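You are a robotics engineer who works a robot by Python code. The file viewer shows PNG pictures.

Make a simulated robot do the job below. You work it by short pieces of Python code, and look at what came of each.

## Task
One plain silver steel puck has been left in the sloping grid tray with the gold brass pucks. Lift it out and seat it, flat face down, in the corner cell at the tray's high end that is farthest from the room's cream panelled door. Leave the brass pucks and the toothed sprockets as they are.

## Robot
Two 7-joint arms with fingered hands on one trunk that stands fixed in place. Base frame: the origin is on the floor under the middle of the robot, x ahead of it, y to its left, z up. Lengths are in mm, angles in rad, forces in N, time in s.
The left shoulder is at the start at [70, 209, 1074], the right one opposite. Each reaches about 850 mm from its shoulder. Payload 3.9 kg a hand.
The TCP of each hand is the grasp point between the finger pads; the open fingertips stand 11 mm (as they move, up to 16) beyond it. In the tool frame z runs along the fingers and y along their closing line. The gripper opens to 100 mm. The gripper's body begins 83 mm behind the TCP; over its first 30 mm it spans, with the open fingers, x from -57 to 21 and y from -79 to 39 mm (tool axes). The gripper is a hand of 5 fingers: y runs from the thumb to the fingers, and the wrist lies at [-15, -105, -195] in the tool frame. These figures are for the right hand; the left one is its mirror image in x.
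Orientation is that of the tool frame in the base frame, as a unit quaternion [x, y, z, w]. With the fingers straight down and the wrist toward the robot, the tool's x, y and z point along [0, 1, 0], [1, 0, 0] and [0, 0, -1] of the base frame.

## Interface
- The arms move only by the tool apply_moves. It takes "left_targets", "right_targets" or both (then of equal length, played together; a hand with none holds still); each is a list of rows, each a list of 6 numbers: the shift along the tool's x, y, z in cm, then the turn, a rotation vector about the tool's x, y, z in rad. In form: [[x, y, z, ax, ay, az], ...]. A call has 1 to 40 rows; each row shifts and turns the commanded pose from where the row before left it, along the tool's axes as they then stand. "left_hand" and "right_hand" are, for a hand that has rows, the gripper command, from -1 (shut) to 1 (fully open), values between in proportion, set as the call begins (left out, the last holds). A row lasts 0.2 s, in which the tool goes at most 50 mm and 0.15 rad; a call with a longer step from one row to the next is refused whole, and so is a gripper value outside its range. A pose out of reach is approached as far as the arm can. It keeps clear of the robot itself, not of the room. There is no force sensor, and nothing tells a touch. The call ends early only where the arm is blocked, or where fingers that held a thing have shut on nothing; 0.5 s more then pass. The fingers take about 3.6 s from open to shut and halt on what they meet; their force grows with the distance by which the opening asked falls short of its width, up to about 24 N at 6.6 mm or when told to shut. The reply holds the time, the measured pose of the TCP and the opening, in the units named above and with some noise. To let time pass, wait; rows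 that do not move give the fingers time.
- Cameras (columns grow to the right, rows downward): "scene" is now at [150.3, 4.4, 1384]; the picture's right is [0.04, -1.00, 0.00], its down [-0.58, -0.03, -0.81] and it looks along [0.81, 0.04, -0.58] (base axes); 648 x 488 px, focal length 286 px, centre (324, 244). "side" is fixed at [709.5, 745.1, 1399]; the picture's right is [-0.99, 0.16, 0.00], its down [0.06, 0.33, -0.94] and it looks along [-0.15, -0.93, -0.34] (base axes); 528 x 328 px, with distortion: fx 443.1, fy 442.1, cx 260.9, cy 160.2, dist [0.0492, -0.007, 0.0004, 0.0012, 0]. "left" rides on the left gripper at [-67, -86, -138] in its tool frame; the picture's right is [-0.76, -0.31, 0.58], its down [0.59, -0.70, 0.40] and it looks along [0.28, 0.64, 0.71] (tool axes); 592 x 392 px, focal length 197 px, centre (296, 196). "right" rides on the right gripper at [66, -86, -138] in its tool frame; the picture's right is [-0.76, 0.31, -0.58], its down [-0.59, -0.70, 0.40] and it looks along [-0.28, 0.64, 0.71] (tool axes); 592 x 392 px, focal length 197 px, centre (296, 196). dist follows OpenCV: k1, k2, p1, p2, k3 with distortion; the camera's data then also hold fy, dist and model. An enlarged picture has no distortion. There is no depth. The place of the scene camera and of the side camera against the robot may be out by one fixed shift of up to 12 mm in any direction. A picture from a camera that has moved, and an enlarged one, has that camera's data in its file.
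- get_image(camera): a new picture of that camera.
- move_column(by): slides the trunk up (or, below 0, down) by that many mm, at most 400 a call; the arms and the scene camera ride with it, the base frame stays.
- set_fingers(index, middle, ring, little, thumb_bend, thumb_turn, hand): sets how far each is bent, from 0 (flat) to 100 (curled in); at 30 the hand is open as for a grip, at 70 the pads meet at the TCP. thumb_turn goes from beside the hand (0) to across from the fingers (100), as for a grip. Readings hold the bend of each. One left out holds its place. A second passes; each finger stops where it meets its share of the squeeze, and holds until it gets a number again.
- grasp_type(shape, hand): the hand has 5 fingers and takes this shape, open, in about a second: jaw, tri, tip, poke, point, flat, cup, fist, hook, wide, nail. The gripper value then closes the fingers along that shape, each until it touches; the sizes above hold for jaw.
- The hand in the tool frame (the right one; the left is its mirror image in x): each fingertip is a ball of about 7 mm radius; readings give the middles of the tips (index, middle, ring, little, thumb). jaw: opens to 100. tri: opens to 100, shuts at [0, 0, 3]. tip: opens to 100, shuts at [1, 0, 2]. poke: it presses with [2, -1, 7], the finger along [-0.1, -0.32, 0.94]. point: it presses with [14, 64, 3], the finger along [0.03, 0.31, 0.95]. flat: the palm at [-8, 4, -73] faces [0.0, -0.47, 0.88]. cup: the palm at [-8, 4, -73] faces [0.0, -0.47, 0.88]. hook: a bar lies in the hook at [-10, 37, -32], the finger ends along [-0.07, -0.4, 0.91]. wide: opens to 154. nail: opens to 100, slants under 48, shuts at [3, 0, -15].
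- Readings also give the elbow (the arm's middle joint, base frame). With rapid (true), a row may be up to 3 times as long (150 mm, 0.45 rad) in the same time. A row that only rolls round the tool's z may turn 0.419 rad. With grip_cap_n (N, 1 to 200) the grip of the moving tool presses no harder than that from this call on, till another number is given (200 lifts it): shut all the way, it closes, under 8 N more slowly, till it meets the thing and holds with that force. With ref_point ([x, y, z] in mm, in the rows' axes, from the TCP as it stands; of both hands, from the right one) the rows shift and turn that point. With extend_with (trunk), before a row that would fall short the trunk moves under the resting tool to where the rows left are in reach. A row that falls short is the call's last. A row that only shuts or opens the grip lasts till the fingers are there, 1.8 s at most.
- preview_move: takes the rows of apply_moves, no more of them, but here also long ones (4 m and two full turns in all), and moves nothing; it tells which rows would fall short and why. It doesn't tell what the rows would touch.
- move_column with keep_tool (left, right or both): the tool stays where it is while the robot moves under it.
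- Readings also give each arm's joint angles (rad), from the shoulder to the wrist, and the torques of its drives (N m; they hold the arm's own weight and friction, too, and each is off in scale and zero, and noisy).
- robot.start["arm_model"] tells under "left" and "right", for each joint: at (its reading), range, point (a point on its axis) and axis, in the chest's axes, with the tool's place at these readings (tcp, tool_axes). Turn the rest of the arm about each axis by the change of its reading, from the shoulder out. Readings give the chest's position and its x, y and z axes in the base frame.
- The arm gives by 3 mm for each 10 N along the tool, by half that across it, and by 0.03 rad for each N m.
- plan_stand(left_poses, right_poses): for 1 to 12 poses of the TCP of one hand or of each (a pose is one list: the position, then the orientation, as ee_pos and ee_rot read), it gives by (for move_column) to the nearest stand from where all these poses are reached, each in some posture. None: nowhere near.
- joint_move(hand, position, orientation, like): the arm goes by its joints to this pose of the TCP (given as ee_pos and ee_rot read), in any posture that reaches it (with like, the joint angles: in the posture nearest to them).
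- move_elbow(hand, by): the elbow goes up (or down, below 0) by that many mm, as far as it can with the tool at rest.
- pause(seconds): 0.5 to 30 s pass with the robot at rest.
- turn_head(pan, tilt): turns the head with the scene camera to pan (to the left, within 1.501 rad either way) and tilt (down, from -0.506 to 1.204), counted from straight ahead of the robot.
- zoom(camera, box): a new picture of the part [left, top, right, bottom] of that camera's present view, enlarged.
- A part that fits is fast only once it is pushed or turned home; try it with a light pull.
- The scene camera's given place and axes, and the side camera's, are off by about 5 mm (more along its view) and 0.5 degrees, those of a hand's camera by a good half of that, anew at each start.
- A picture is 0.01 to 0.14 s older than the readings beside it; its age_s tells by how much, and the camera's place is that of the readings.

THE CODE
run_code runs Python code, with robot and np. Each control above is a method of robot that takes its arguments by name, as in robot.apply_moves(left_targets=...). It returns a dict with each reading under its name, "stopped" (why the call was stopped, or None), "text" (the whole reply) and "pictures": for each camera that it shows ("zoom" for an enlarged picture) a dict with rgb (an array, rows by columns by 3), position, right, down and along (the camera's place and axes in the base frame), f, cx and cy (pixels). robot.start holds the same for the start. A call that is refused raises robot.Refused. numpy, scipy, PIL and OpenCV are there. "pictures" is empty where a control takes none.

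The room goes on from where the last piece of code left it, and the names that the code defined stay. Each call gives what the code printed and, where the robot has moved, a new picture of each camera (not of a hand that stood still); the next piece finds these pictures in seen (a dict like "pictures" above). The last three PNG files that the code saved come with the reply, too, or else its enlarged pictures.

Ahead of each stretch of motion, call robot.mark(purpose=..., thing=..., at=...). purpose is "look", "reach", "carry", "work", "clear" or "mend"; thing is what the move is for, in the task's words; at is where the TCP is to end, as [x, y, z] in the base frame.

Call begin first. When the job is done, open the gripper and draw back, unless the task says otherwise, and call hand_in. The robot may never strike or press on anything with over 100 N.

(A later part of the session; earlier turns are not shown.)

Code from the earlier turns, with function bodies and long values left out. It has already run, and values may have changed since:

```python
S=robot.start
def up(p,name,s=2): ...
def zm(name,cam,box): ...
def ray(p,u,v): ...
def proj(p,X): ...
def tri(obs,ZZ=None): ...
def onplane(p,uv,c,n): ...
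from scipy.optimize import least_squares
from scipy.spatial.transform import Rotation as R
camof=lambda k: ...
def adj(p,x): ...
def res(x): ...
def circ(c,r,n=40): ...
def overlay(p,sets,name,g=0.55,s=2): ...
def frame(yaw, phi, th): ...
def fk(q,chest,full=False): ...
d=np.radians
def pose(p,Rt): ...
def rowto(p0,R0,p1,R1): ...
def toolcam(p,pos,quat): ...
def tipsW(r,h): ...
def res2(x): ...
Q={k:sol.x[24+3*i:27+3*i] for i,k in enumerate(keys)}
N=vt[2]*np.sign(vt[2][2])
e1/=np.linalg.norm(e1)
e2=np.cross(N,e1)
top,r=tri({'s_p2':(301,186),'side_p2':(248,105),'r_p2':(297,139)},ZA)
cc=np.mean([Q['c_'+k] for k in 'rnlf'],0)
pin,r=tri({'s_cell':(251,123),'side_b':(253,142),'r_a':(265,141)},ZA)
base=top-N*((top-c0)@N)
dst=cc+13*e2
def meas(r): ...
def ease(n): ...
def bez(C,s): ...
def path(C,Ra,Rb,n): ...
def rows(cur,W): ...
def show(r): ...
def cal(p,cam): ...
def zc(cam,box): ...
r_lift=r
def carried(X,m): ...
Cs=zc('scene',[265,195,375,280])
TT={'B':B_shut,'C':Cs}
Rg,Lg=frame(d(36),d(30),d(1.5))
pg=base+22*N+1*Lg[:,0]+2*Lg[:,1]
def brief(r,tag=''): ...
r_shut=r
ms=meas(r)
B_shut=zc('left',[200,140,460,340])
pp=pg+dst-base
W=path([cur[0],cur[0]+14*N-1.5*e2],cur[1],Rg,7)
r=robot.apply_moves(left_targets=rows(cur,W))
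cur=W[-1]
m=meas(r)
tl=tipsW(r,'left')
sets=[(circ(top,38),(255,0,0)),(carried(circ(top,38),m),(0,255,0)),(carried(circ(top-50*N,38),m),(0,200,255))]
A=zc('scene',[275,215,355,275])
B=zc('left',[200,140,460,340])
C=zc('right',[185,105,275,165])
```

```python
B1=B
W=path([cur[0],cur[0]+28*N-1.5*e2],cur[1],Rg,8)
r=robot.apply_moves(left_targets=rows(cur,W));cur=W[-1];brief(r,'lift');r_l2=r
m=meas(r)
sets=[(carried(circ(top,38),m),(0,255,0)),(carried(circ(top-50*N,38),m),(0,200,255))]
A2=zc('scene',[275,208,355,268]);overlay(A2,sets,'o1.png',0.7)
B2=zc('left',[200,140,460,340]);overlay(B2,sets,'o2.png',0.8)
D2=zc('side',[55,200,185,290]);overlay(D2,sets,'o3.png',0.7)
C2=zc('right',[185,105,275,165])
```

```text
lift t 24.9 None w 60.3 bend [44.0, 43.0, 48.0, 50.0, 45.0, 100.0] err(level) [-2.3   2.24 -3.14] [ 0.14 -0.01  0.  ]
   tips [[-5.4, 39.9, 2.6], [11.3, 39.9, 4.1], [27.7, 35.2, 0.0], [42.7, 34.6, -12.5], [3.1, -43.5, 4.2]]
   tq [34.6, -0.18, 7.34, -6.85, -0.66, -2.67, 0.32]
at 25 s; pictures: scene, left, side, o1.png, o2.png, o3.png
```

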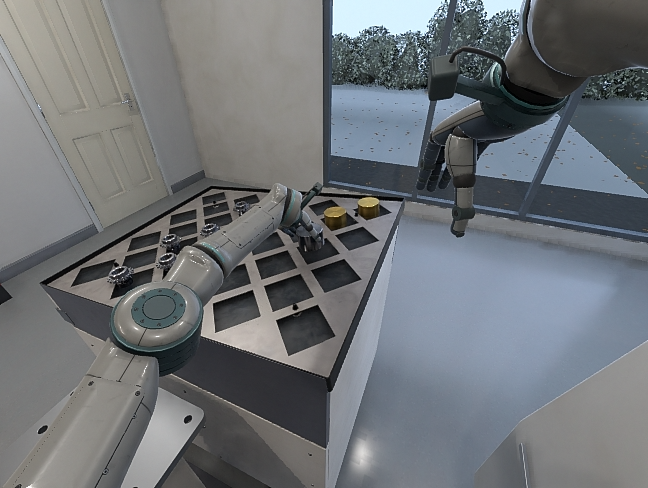

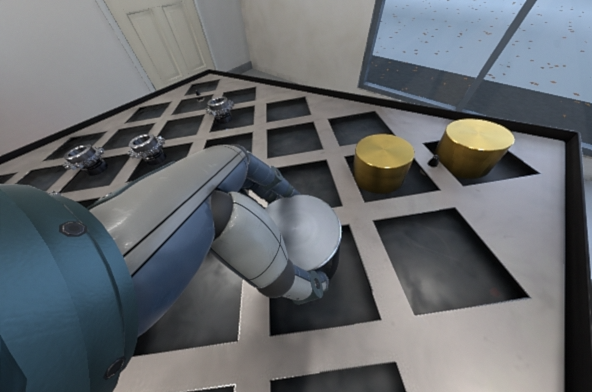

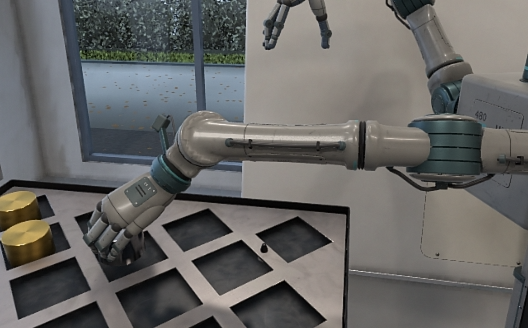

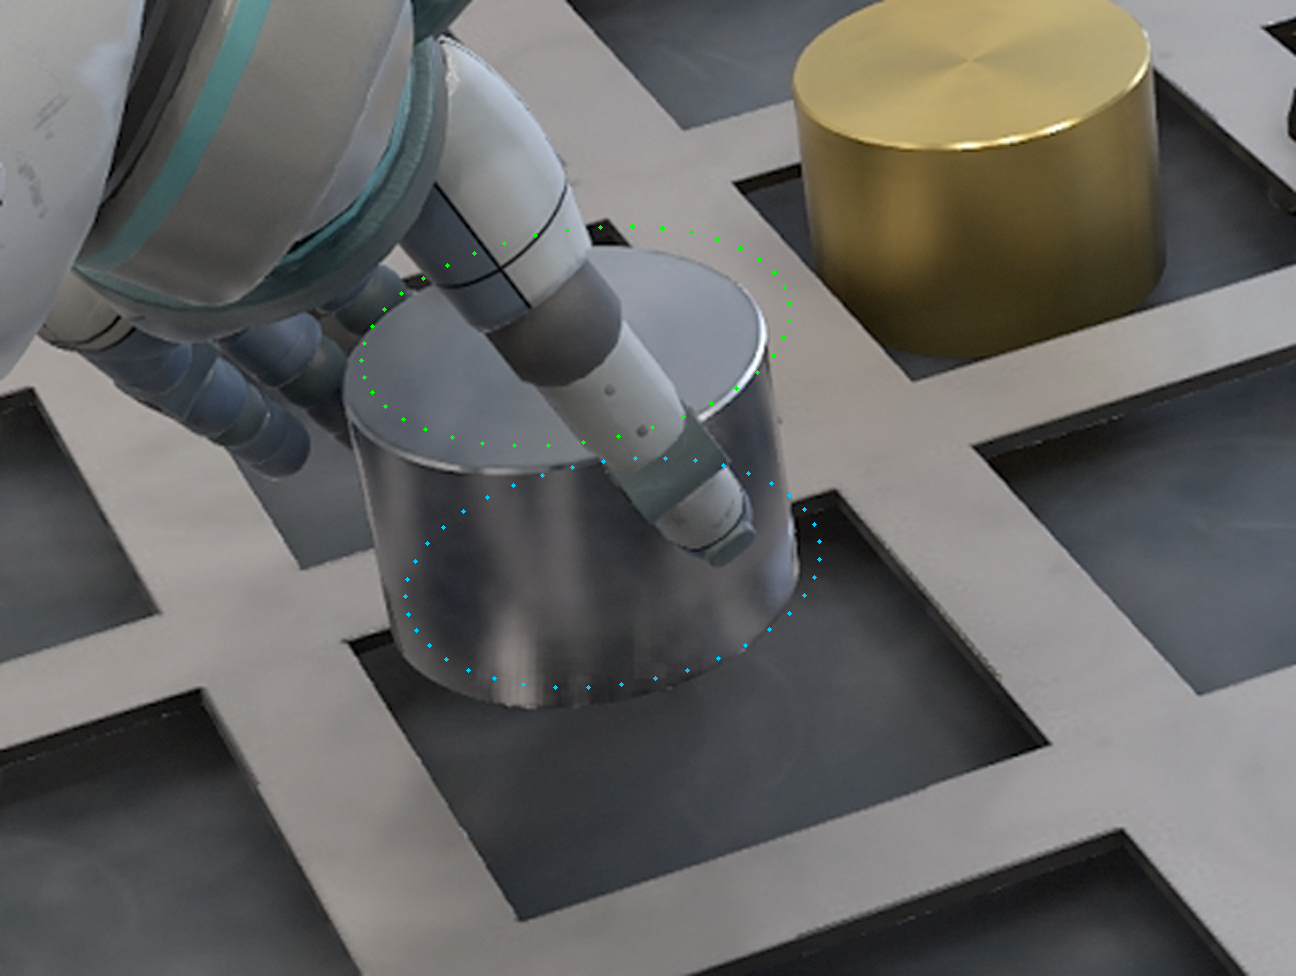

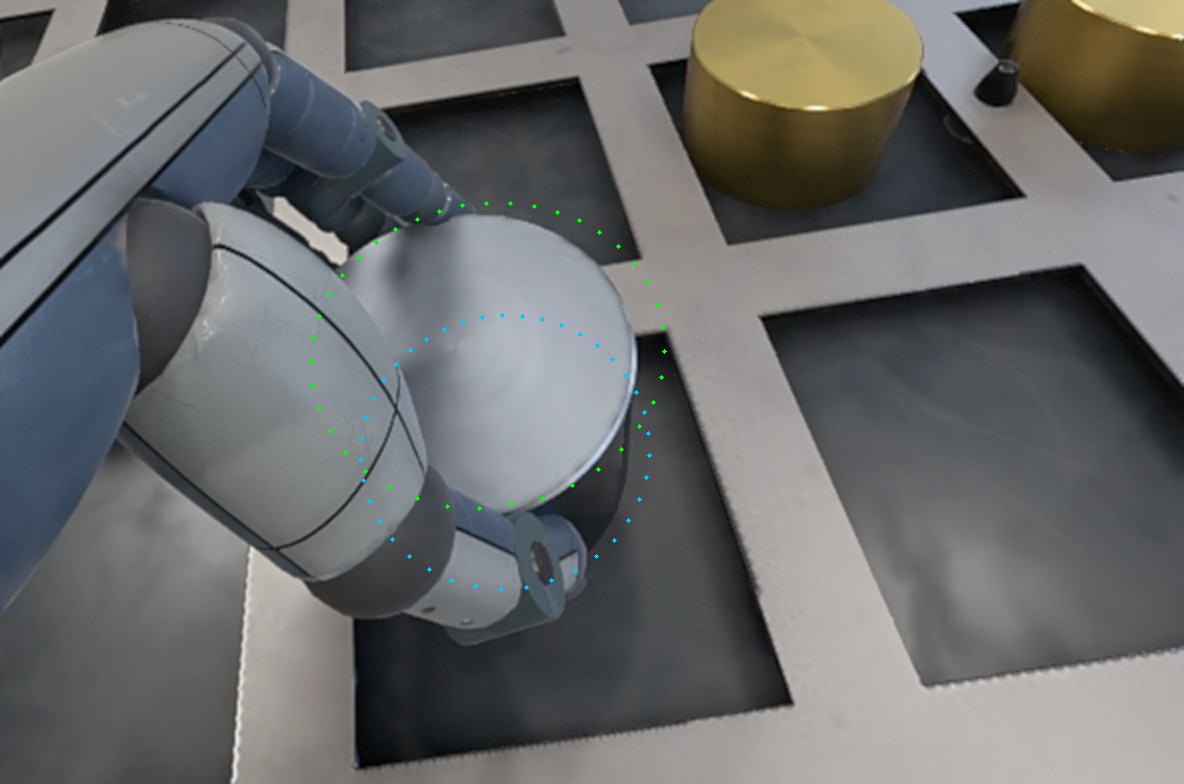

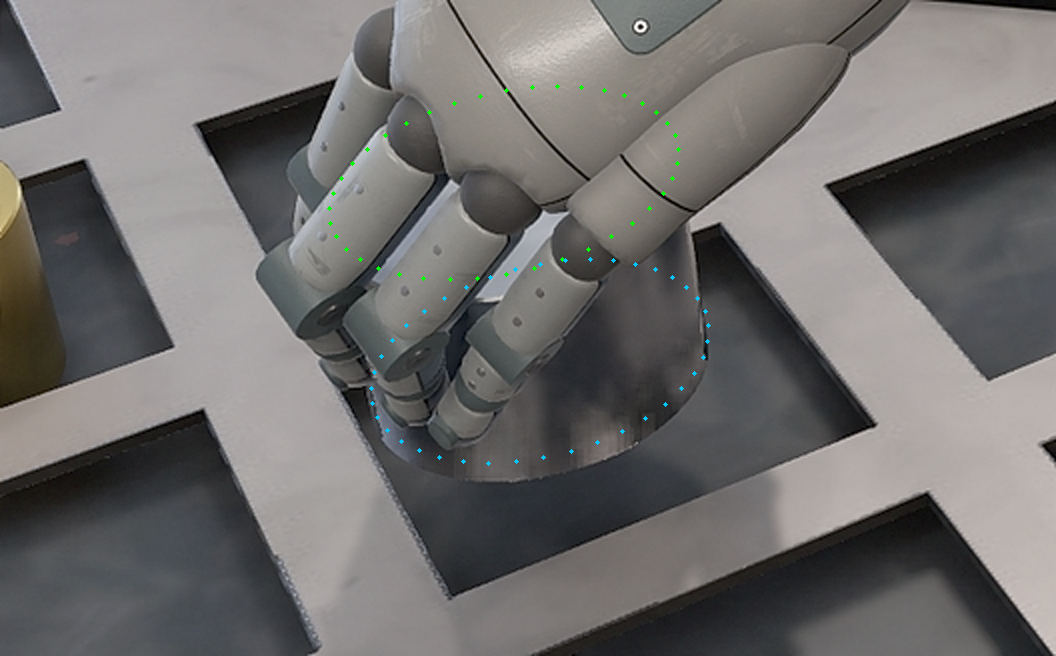

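```python
hov=pp+44*N
W=path([cur[0],cur[0]+30*N+0.1*(hov-cur[0]),hov+36*N,hov],cur[1],Rg,18)
rw=rows(cur,W);pv=robot.preview_move(left_targets=rw+rows(W[-1],[(pp,Rg)]))['text'];print(pv)
assert pv.startswith('every row')
r=robot.apply_moves(left_targets=rw);cur=W[-1];brief(r,'carry');r_c=r;print(r['left_joint angles'],r['left_elbow'])
m=meas(r)
cellc=np.array([Q['c_'+k] for k in 'rnlf'])
sets=[(carried(circ(top,38),m),(0,255,0)),(carried(circ(top-50*N,38),m),(0,200,255)),(cellc,(255,0,0))]
A3=zc('scene',[235,262,365,362]);overlay(A3,sets,'o1.png',0.7)
B3=zc('left',[200,140,460,340]);overlay(B3,sets,'o2.png',0.8)
C3=zc('right',[75,145,225,245]);overlay(C3,sets,'o3.png',0.7)
D3=zc('side',[225,185,365,275])
```

```text
every row is in reach
left fingertips at the last pose, as now bent (base frame): [[572.0, 89.0, 1011.0], [563.0, 100.0, 1001.0], [550.0, 109.0, 996.0], [538.0, 125.0, 998.0], [500.0, 46.0, 1012.0]]
carry t 28.9 None w 60.0 bend [45.0, 43.0, 47.0, 50.0, 45.0, 100.0] err(level) [ 0.02  2.12 -2.21] [-0.01 -0.05  0.05]
   tips [[-5.4, 39.9, 2.6], [12.2, 40.6, 4.0], [28.2, 36.4, 0.6], [42.7, 34.6, -12.5], [3.1, -43.5, 4.2]]
   tq [21.08, -1.4, 15.84, -7.04, -2.72, -1.38, 0.38]
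[2.316, 0.848, 0.948, 2.213, 0.785, 1.22, -1.124] [232.5, 409.2, 1303.8]
at 29 s; pictures: scene, left, side, o1.png, o2.png, o3.png
```

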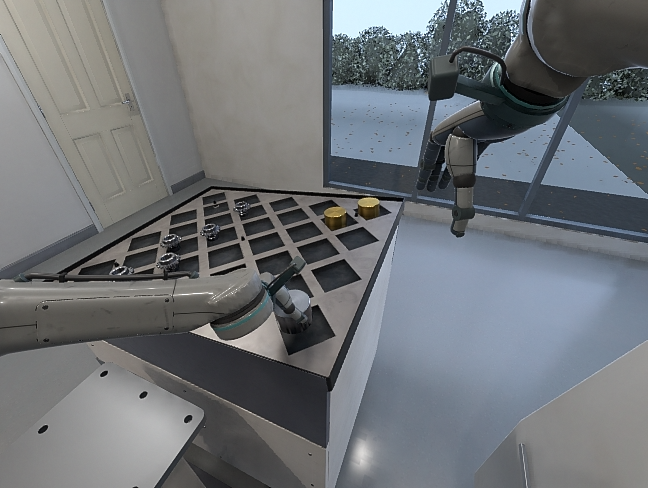

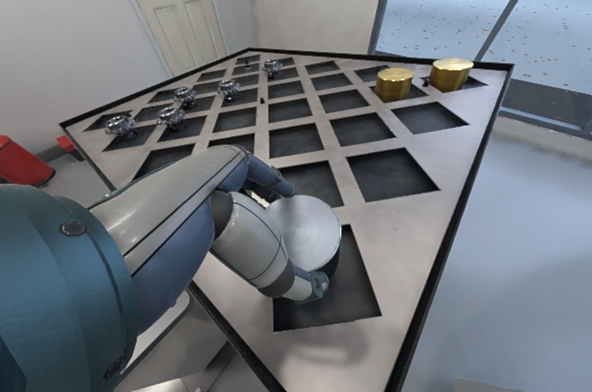

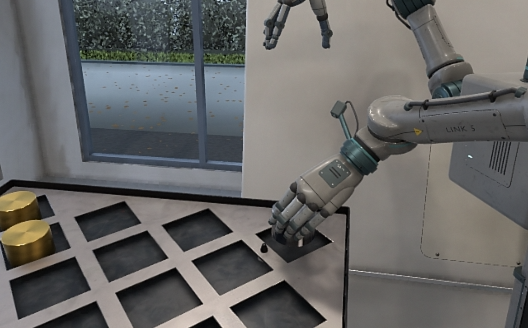

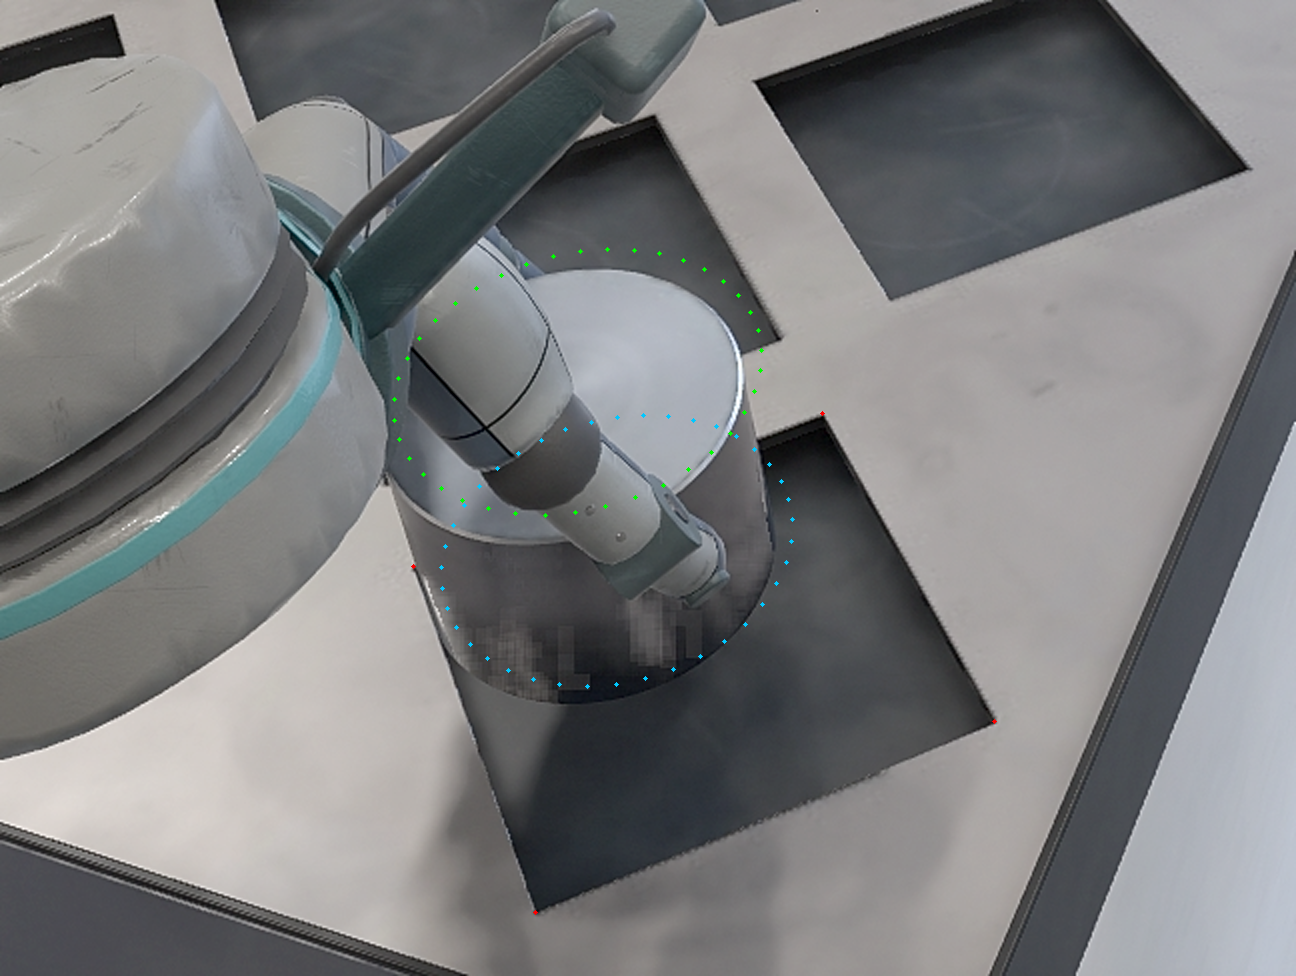

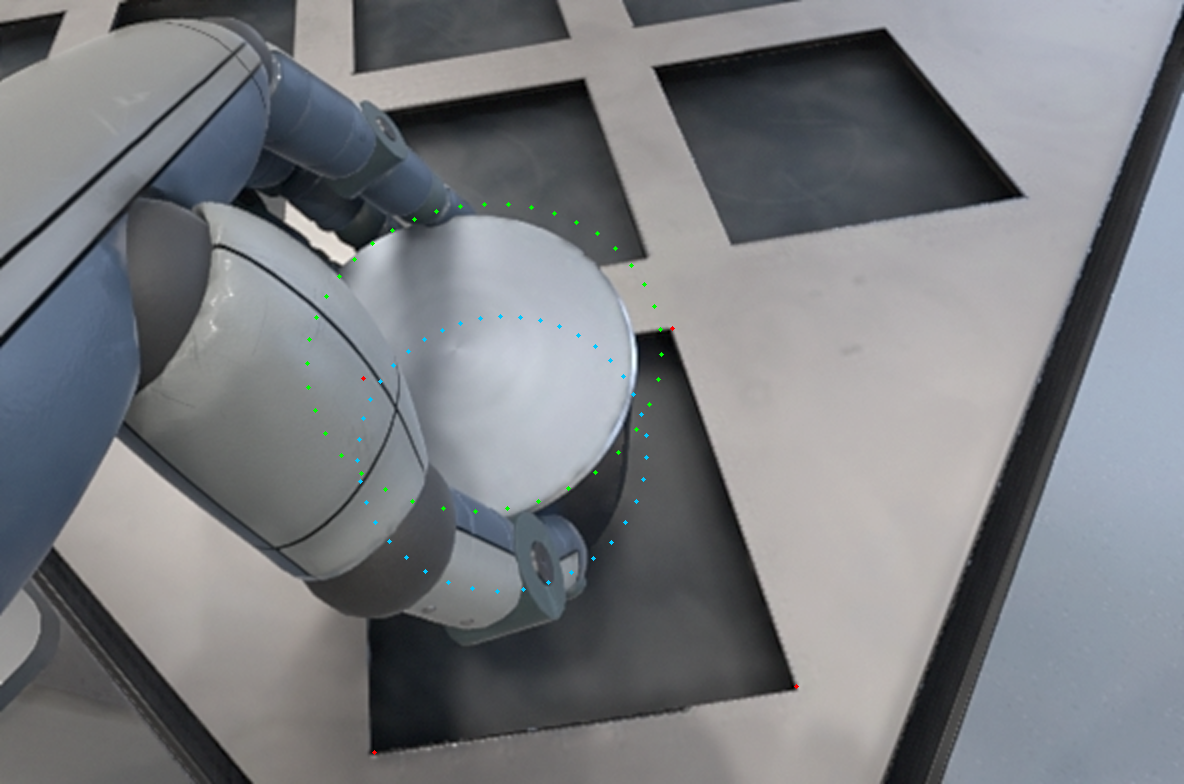

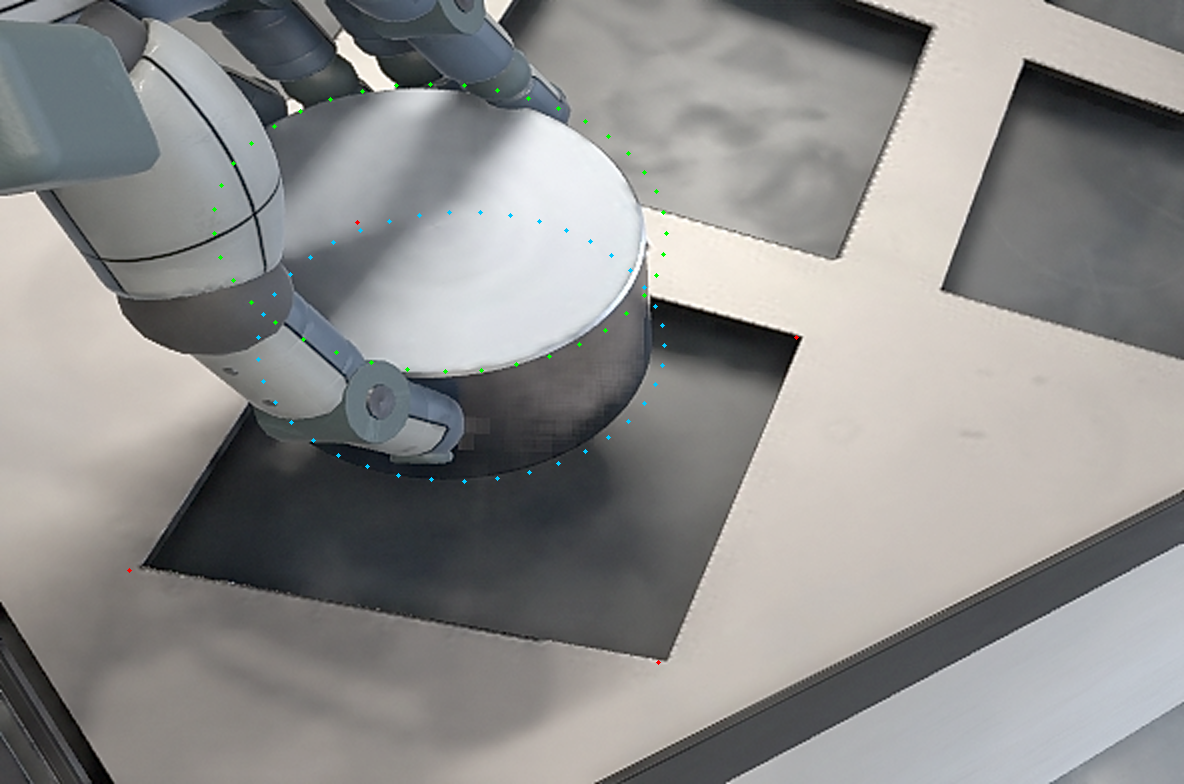

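```python
def align(p,obs):
    f=lambda x:np.r_[np.concatenate([proj(adj(p,x),Q[k])-np.array(uv)/2 for k,uv in obs.items()]),x[:3]/2,x[3:]/0.004]
    s=least_squares(f,np.zeros(6),x_scale='jac');print(' align rms',np.sqrt(np.mean(s.fun[:-6]**2)));return adj(p,s.x)
Aa=align(A3,{'c_r':(996,721),'c_n':(537,913),'c_f':(824,414),'d_r':(783,339),'d_f':(657,115),'e_n':(890,301),'e_l':(753,80),'e_r':(1252,169)})
Ba=align(B3,{'c_r':(796,687),'c_n':(371,754),'c_f':(671,328),'d_r':(648,258),'d_f':(585,78),'e_n':(731,245),'e_l':(653,67),'e_r':(1027,197),'e_f':(885,28)})
Ca=align(C3,{'c_r':(668,660),'c_n':(139,568),'c_f':(803,337),'d_r':(839,259),'d_f':(934,25),'e_n':(941,290),'e_l':(1024,59)})
ed=[(Aa,0,[(550,274),(600,269),(660,279),(710,307),(742,360),(400,492),(450,530),(520,545)]),(Aa,1,[(480,682),(560,703),(650,693),(730,647),(768,585)]),
(Ba,0,[(480,214),(540,225),(600,266),(637,350),(610,442),(540,507),(380,240)]),
(Ca,0,[(320,105),(420,88),(600,152),(645,230),(600,325),(500,372)]),(Ca,1,[(350,462),(450,479),(550,462),(630,402)])]
def fp(x):
    c=cc+x[0]*e1+x[1]*e2+x[2]*N;n=N+x[3]*e1+x[4]*e2;n/=np.linalg.norm(n);o=[]
    for p,b,l in ed:
        ck=c+(0 if b else 49)*n
        o+=[np.linalg.norm(onplane(p,np.array(uv)/2,ck,n)-ck)-38.1 for uv in l]
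    return np.array(o)
s=least_squares(fp,[0,15,22,0,0],x_scale='jac');print(s.x[:3],np.degrees(s.x[3:]),s.fun)
PX=s.x
E=np.c_[e1,e2,N]
print('tips',(tipsW(r,'left')-cc)@E,'pin',(pin-cc)@E)
print('open tips',(m[0]+np.array(S['left_fingertips'])@m[1].T-cc)@E)
overlay(D3,[(circ(cc+E@PX[:3],38),(0,200,255)),(cellc,(255,0,0))],'o1.png',0.7)
```

```text
align rms 0.4854840198905276
 align rms 0.2524440594228123
 align rms 0.544223339245053
[-1.44 17.69 21.65] [-1.75 -0.9 ] [ 0.05  0.12 -0.15 -0.3  -0.31 -0.55 -0.38 -0.16 -0.18 -0.79  0.19  0.79 -0.19  0.31  0.45  0.1   0.03 -0.51 -0.16 -0.31 -0.8  -0.26 -1.43 -0.81 -0.12  0.34
 -0.55 -0.45  0.06 -0.54]
tips [[ 28.51  46.86  65.32]
 [ 16.95  55.73  55.31]
 [  1.76  60.97  50.13]
 [-15.2   69.98  54.16]
 [-23.09 -18.76  57.44]] pin [45.77 44.86 14.82]
open tips [[ 36.27  60.12  67.87]
 [ 26.53  68.55  56.24]
 [ 13.87  79.19  51.16]
 [ -8.87  88.48  61.49]
 [-29.52 -31.61  59.59]]
at 29 s; pictures: o1.png
```

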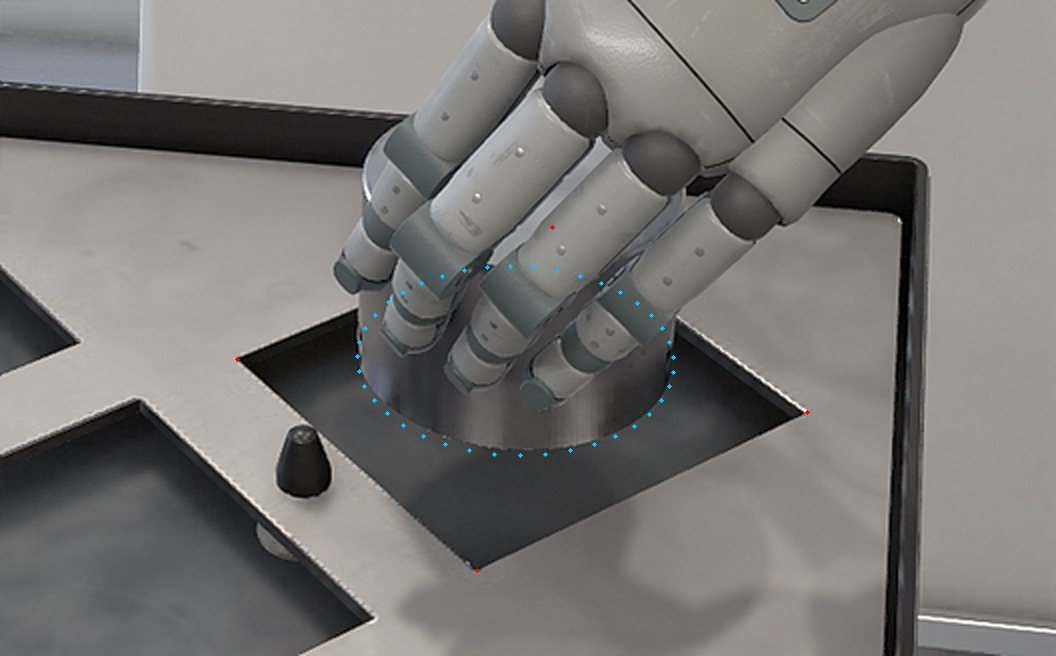

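```python
sh=(0-PX[0])*e1+(12.5-PX[1])*e2
end=cur[0]+sh-42*N
robot.mark(purpose='carry',thing='silver steel puck',at=end.tolist())
W=path([cur[0],cur[0]+sh-4*N,cur[0]+sh-10*N,end],cur[1],Rg,11)
r=robot.apply_moves(left_targets=rows(cur,W));cur=W[-1];brief(r,'set');r_set=r
seat=cc+12.5*e2
sets=[(circ(seat+34.8*N,38),(0,255,0)),(circ(seat-15*N,38),(0,200,255)),(cellc,(255,0,0))]
A4=zc('scene',[235,262,365,362]);overlay(A4,sets,'o1.png',0.7)
C4=zc('right',[75,145,225,245]);overlay(C4,sets,'o2.png',0.7)
D4=zc('side',[225,190,365,280]);overlay(D4,sets,'o3.png',0.7)
```

```text
set t 31.3 None w 60.0 bend [44.0, 43.0, 47.0, 50.0, 45.0, 100.0] err(level) [-1.83  1.25  3.53] [ 0.14 -0.25  0.01]
   tips [[-6.5, 39.8, 2.9], [12.1, 40.1, 4.6], [28.2, 36.4, 0.6], [42.7, 34.6, -12.5], [2.2, -43.2, 3.9]]
   tq [16.77, -1.56, 12.42, -4.35, -1.83, -1.17, -0.01]
at 31 s; pictures: scene, left, side, o1.png, o2.png, o3.png
```

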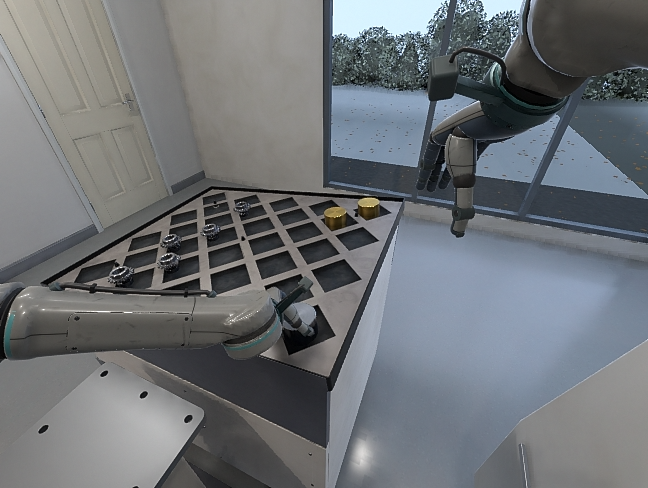

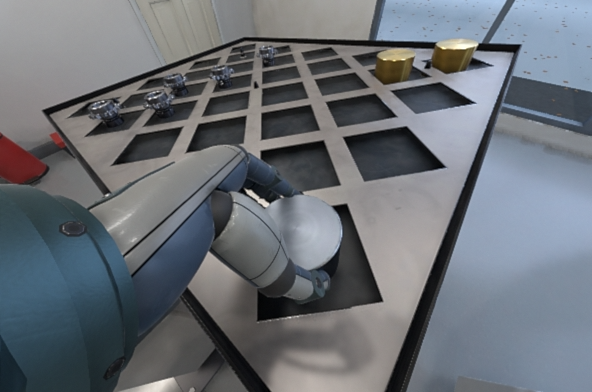

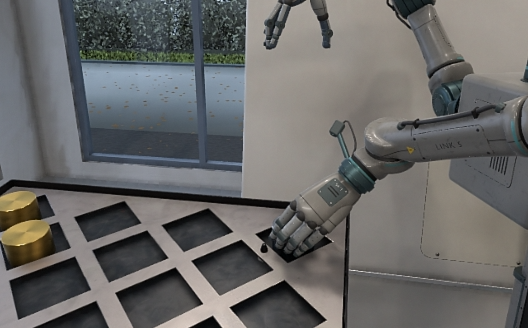

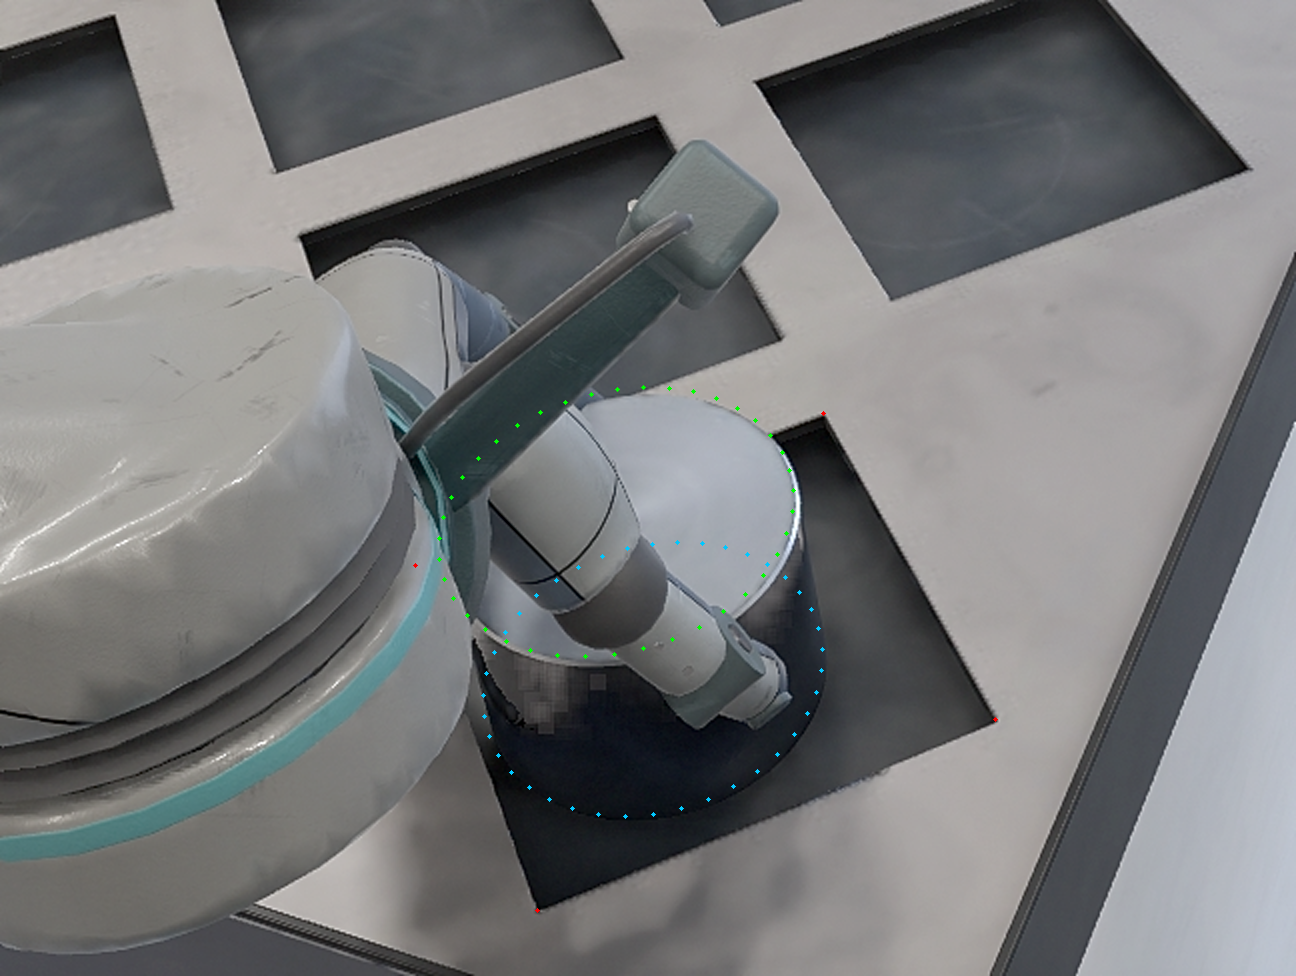

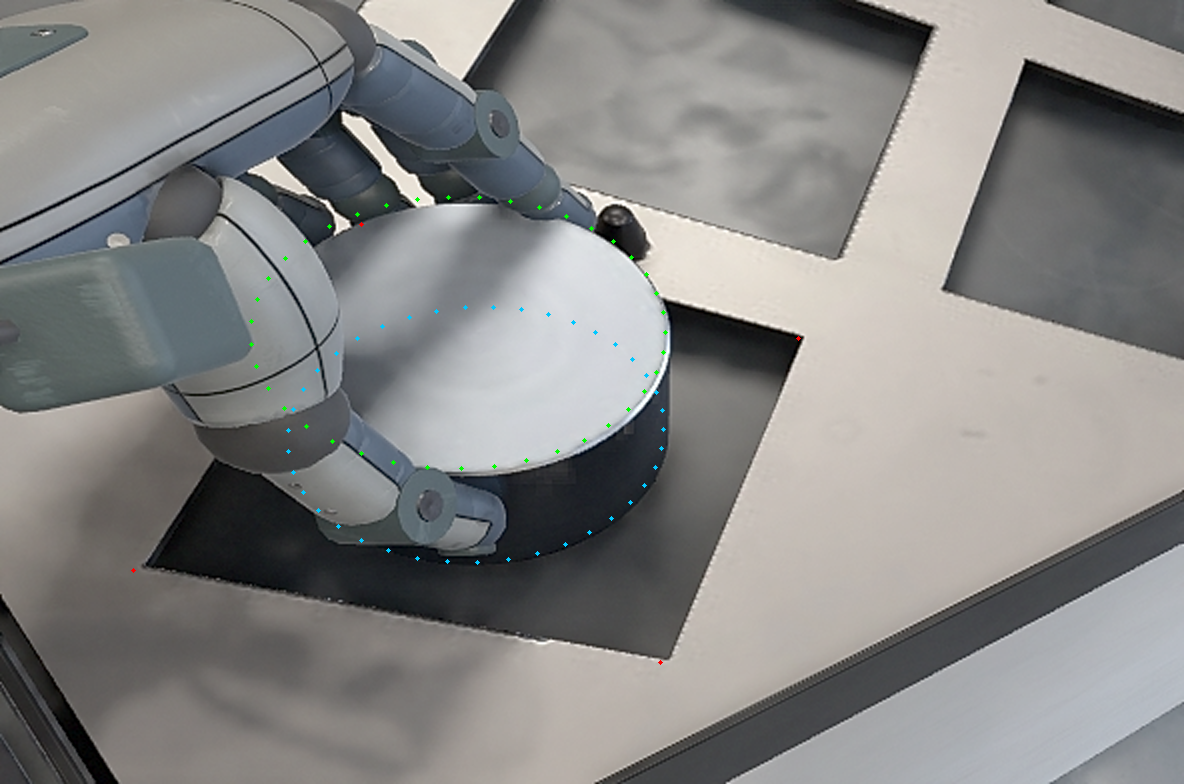

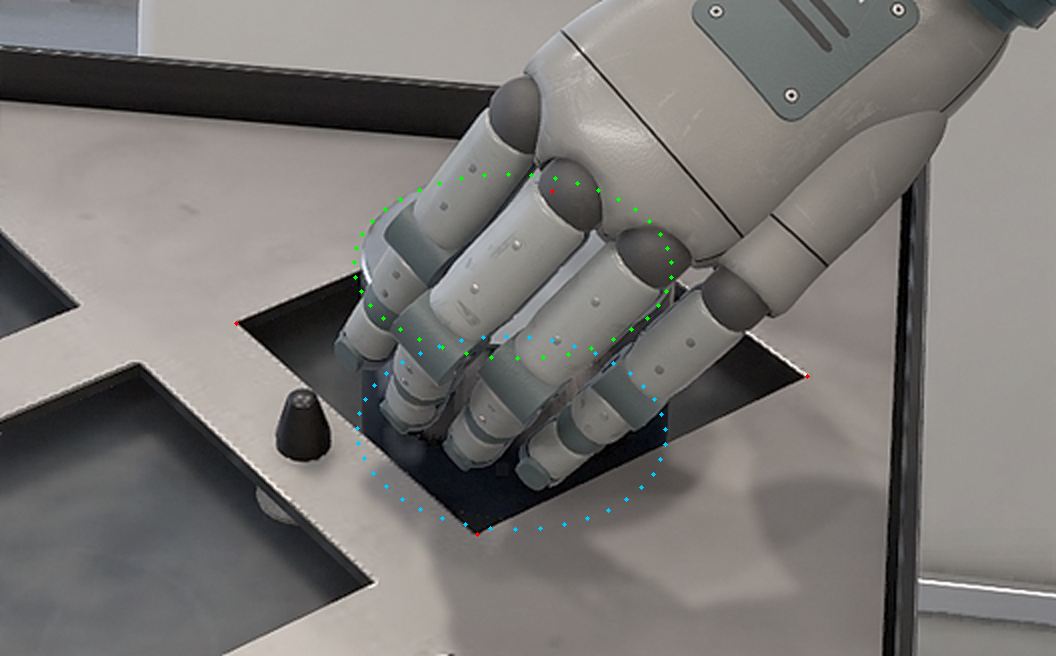

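```python
end=cur[0]+130*N+np.array([0,60,0])
robot.mark(purpose='clear',thing='silver steel puck',at=end.tolist())
r=robot.apply_moves(left_targets=[[0]*6],left_hand=1);brief(r,'open')
assert not r['stopped'] and r['left_width']>90
W=path([cur[0],cur[0]+110*N,end],cur[1],Rg,10)
rw=rows(cur,W);pv=robot.preview_move(left_targets=rw)['text'];print(pv)
assert pv.startswith('every row')
r=robot.apply_moves(left_targets=rw);cur=W[-1];brief(r,'clear')
A5=zc('scene',[235,262,365,362]);overlay(A5,sets,'o1.png',0.7)
C5=zc('right',[75,145,225,245]);overlay(C5,sets,'o2.png',0.7)
D5=zc('side',[225,190,365,280]);overlay(D5,sets,'o3.png',0.7)
```

```text
open t 32.5 None w 99.9 bend [29.0, 30.0, 30.0, 31.0, 27.0, 98.0] err(level) [-1.61 -1.5   0.23] [-0.06 -0.15  0.07]
   tips [[-6.6, 57.5, -1.2], [11.5, 58.1, 3.4], [26.9, 57.9, 1.4], [42.7, 53.0, -19.6], [1.0, -58.6, 2.5]]
   tq [12.79, -2.47, 7.53, -3.03, -0.82, -0.23, -0.26]
every row is in reach
left fingertips at the last pose, as now bent (base frame): [[590.0, 171.0, 1145.0], [584.0, 180.0, 1132.0], [574.0, 191.0, 1125.0], [556.0, 209.0, 1134.0], [494.0, 106.0, 1147.0]]
clear t 34.8 None w 99.9 bend [31.0, 30.0, 29.0, 31.0, 28.0, 98.0] err(level) [-1.61 -0.45  0.88] [-0.06 -0.15  0.07]
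   tips [[-6.7, 55.8, -0.2], [11.5, 58.1, 3.4], [27.7, 58.0, 0.7], [42.7, 53.0, -19.6], [1.3, -57.7, 3.3]]
   tq [11.46, -5.34, 7.51, -4.72, -0.8, -0.51, -0.22]
at 35 s; pictures: scene, left, side, o1.png, o2.png, o3.png
```

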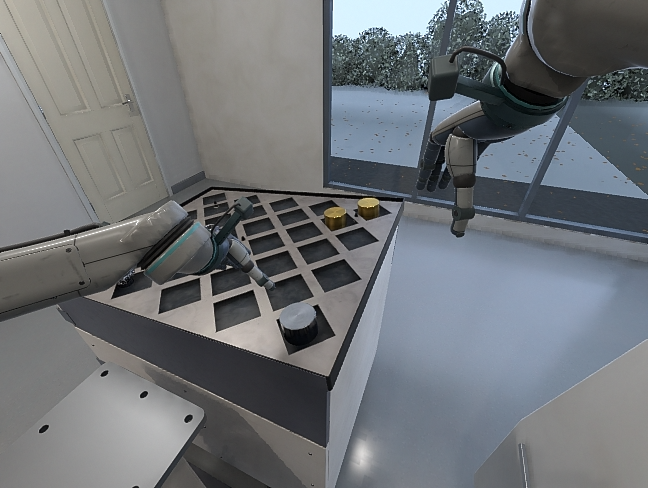

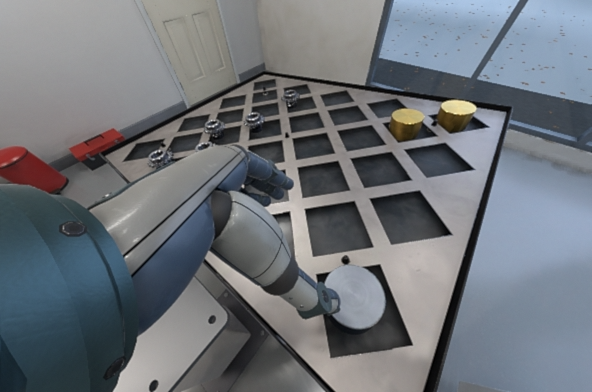

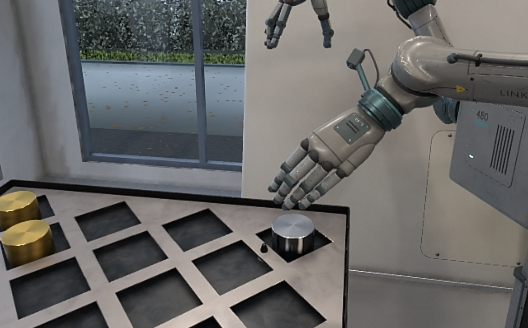

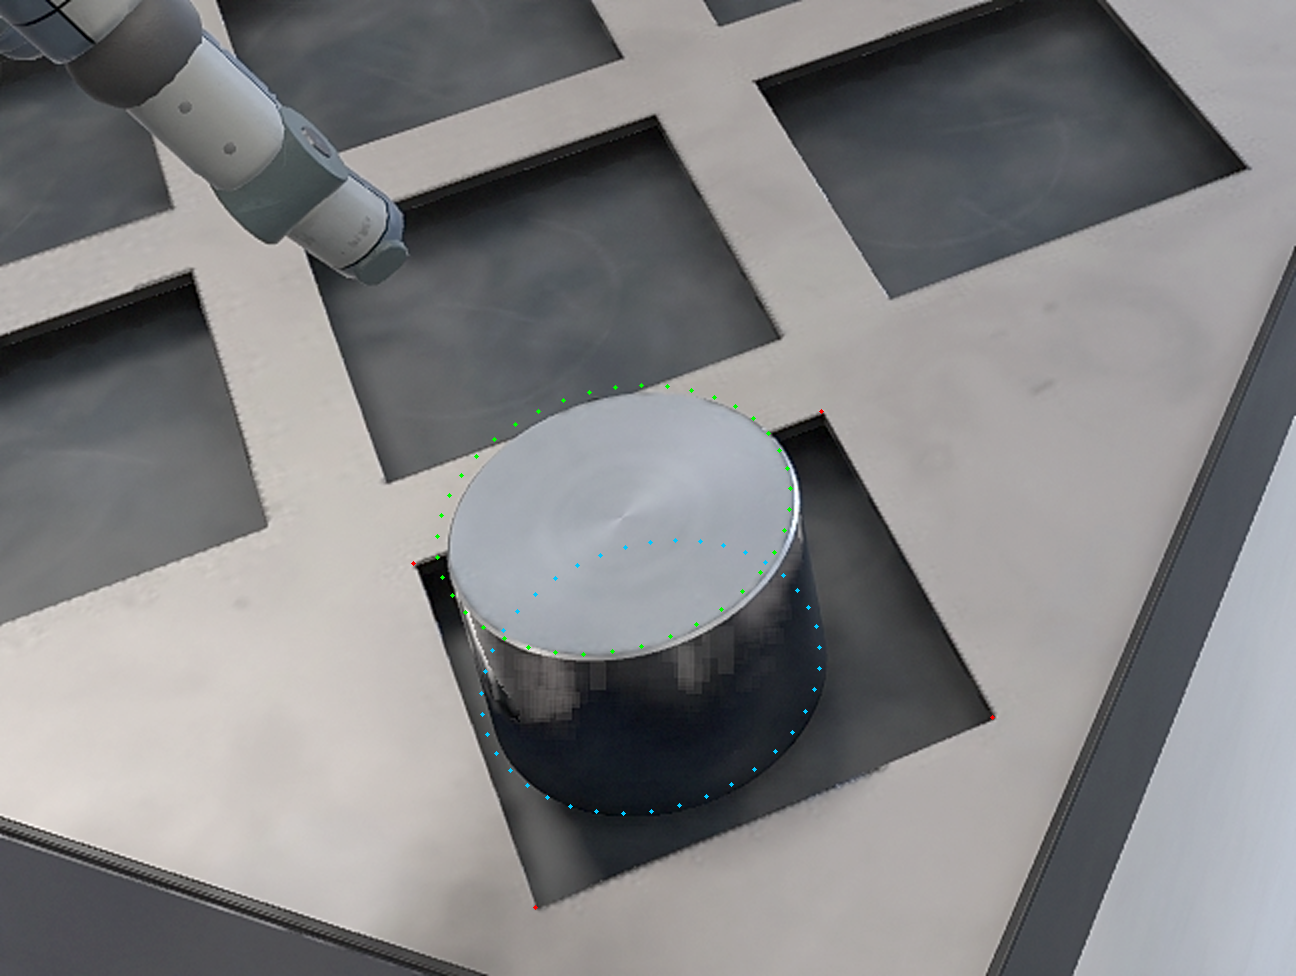

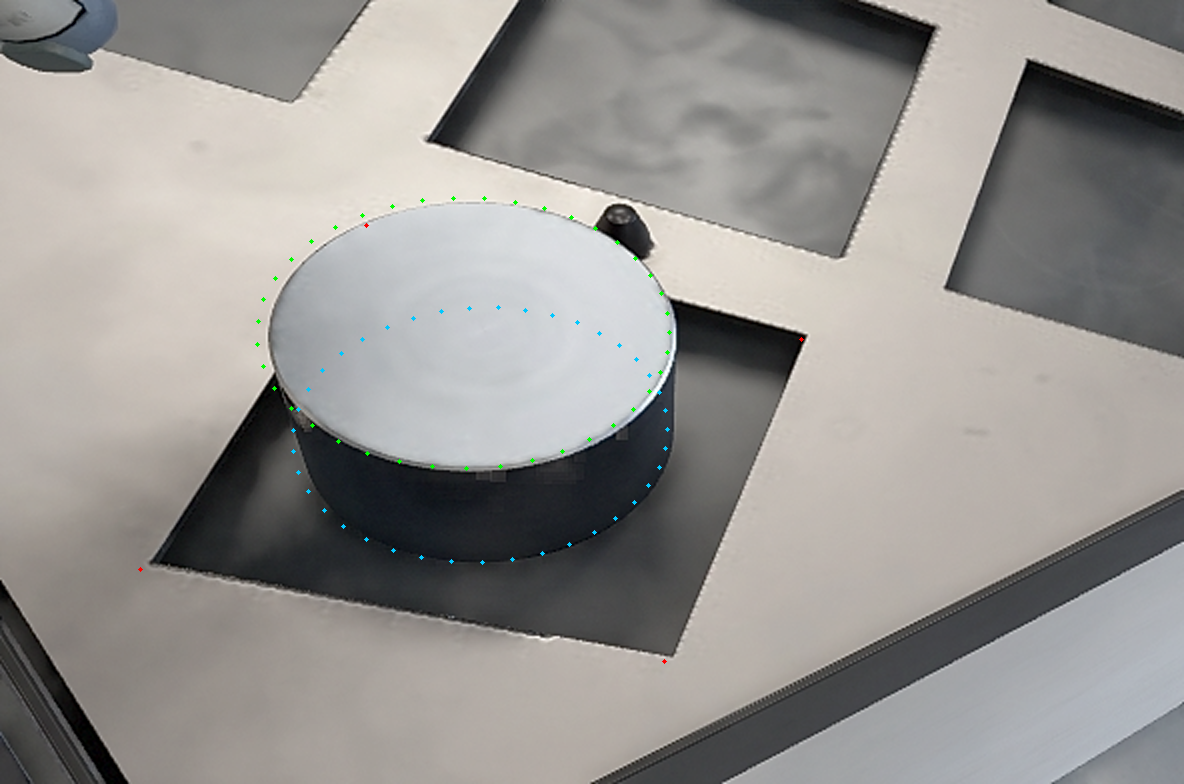

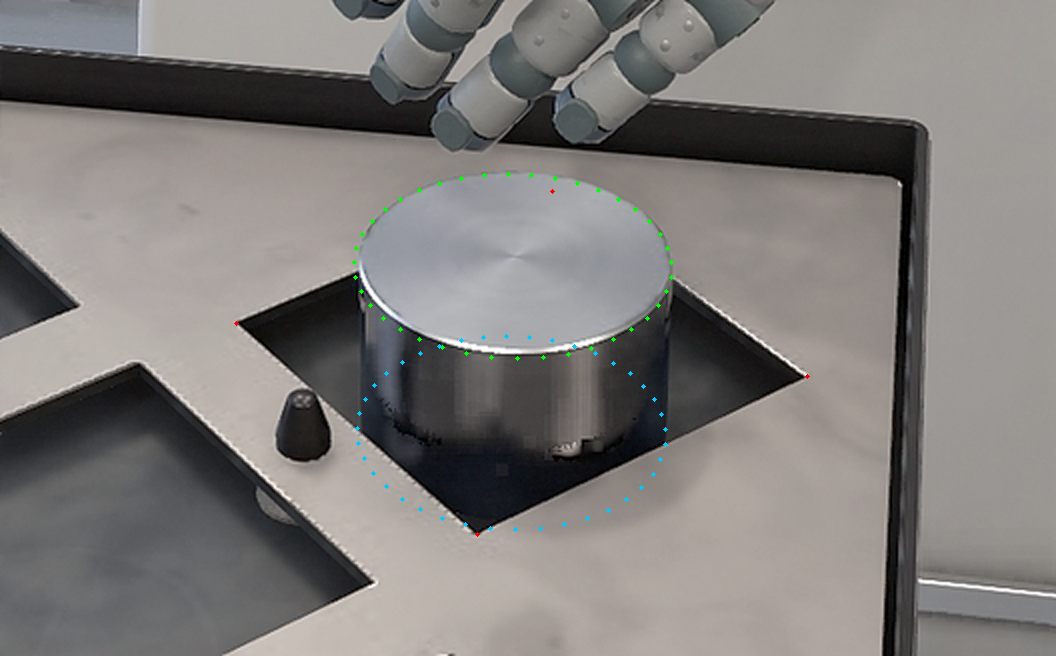

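Request:
hand_in()

```text
Handed in.
```

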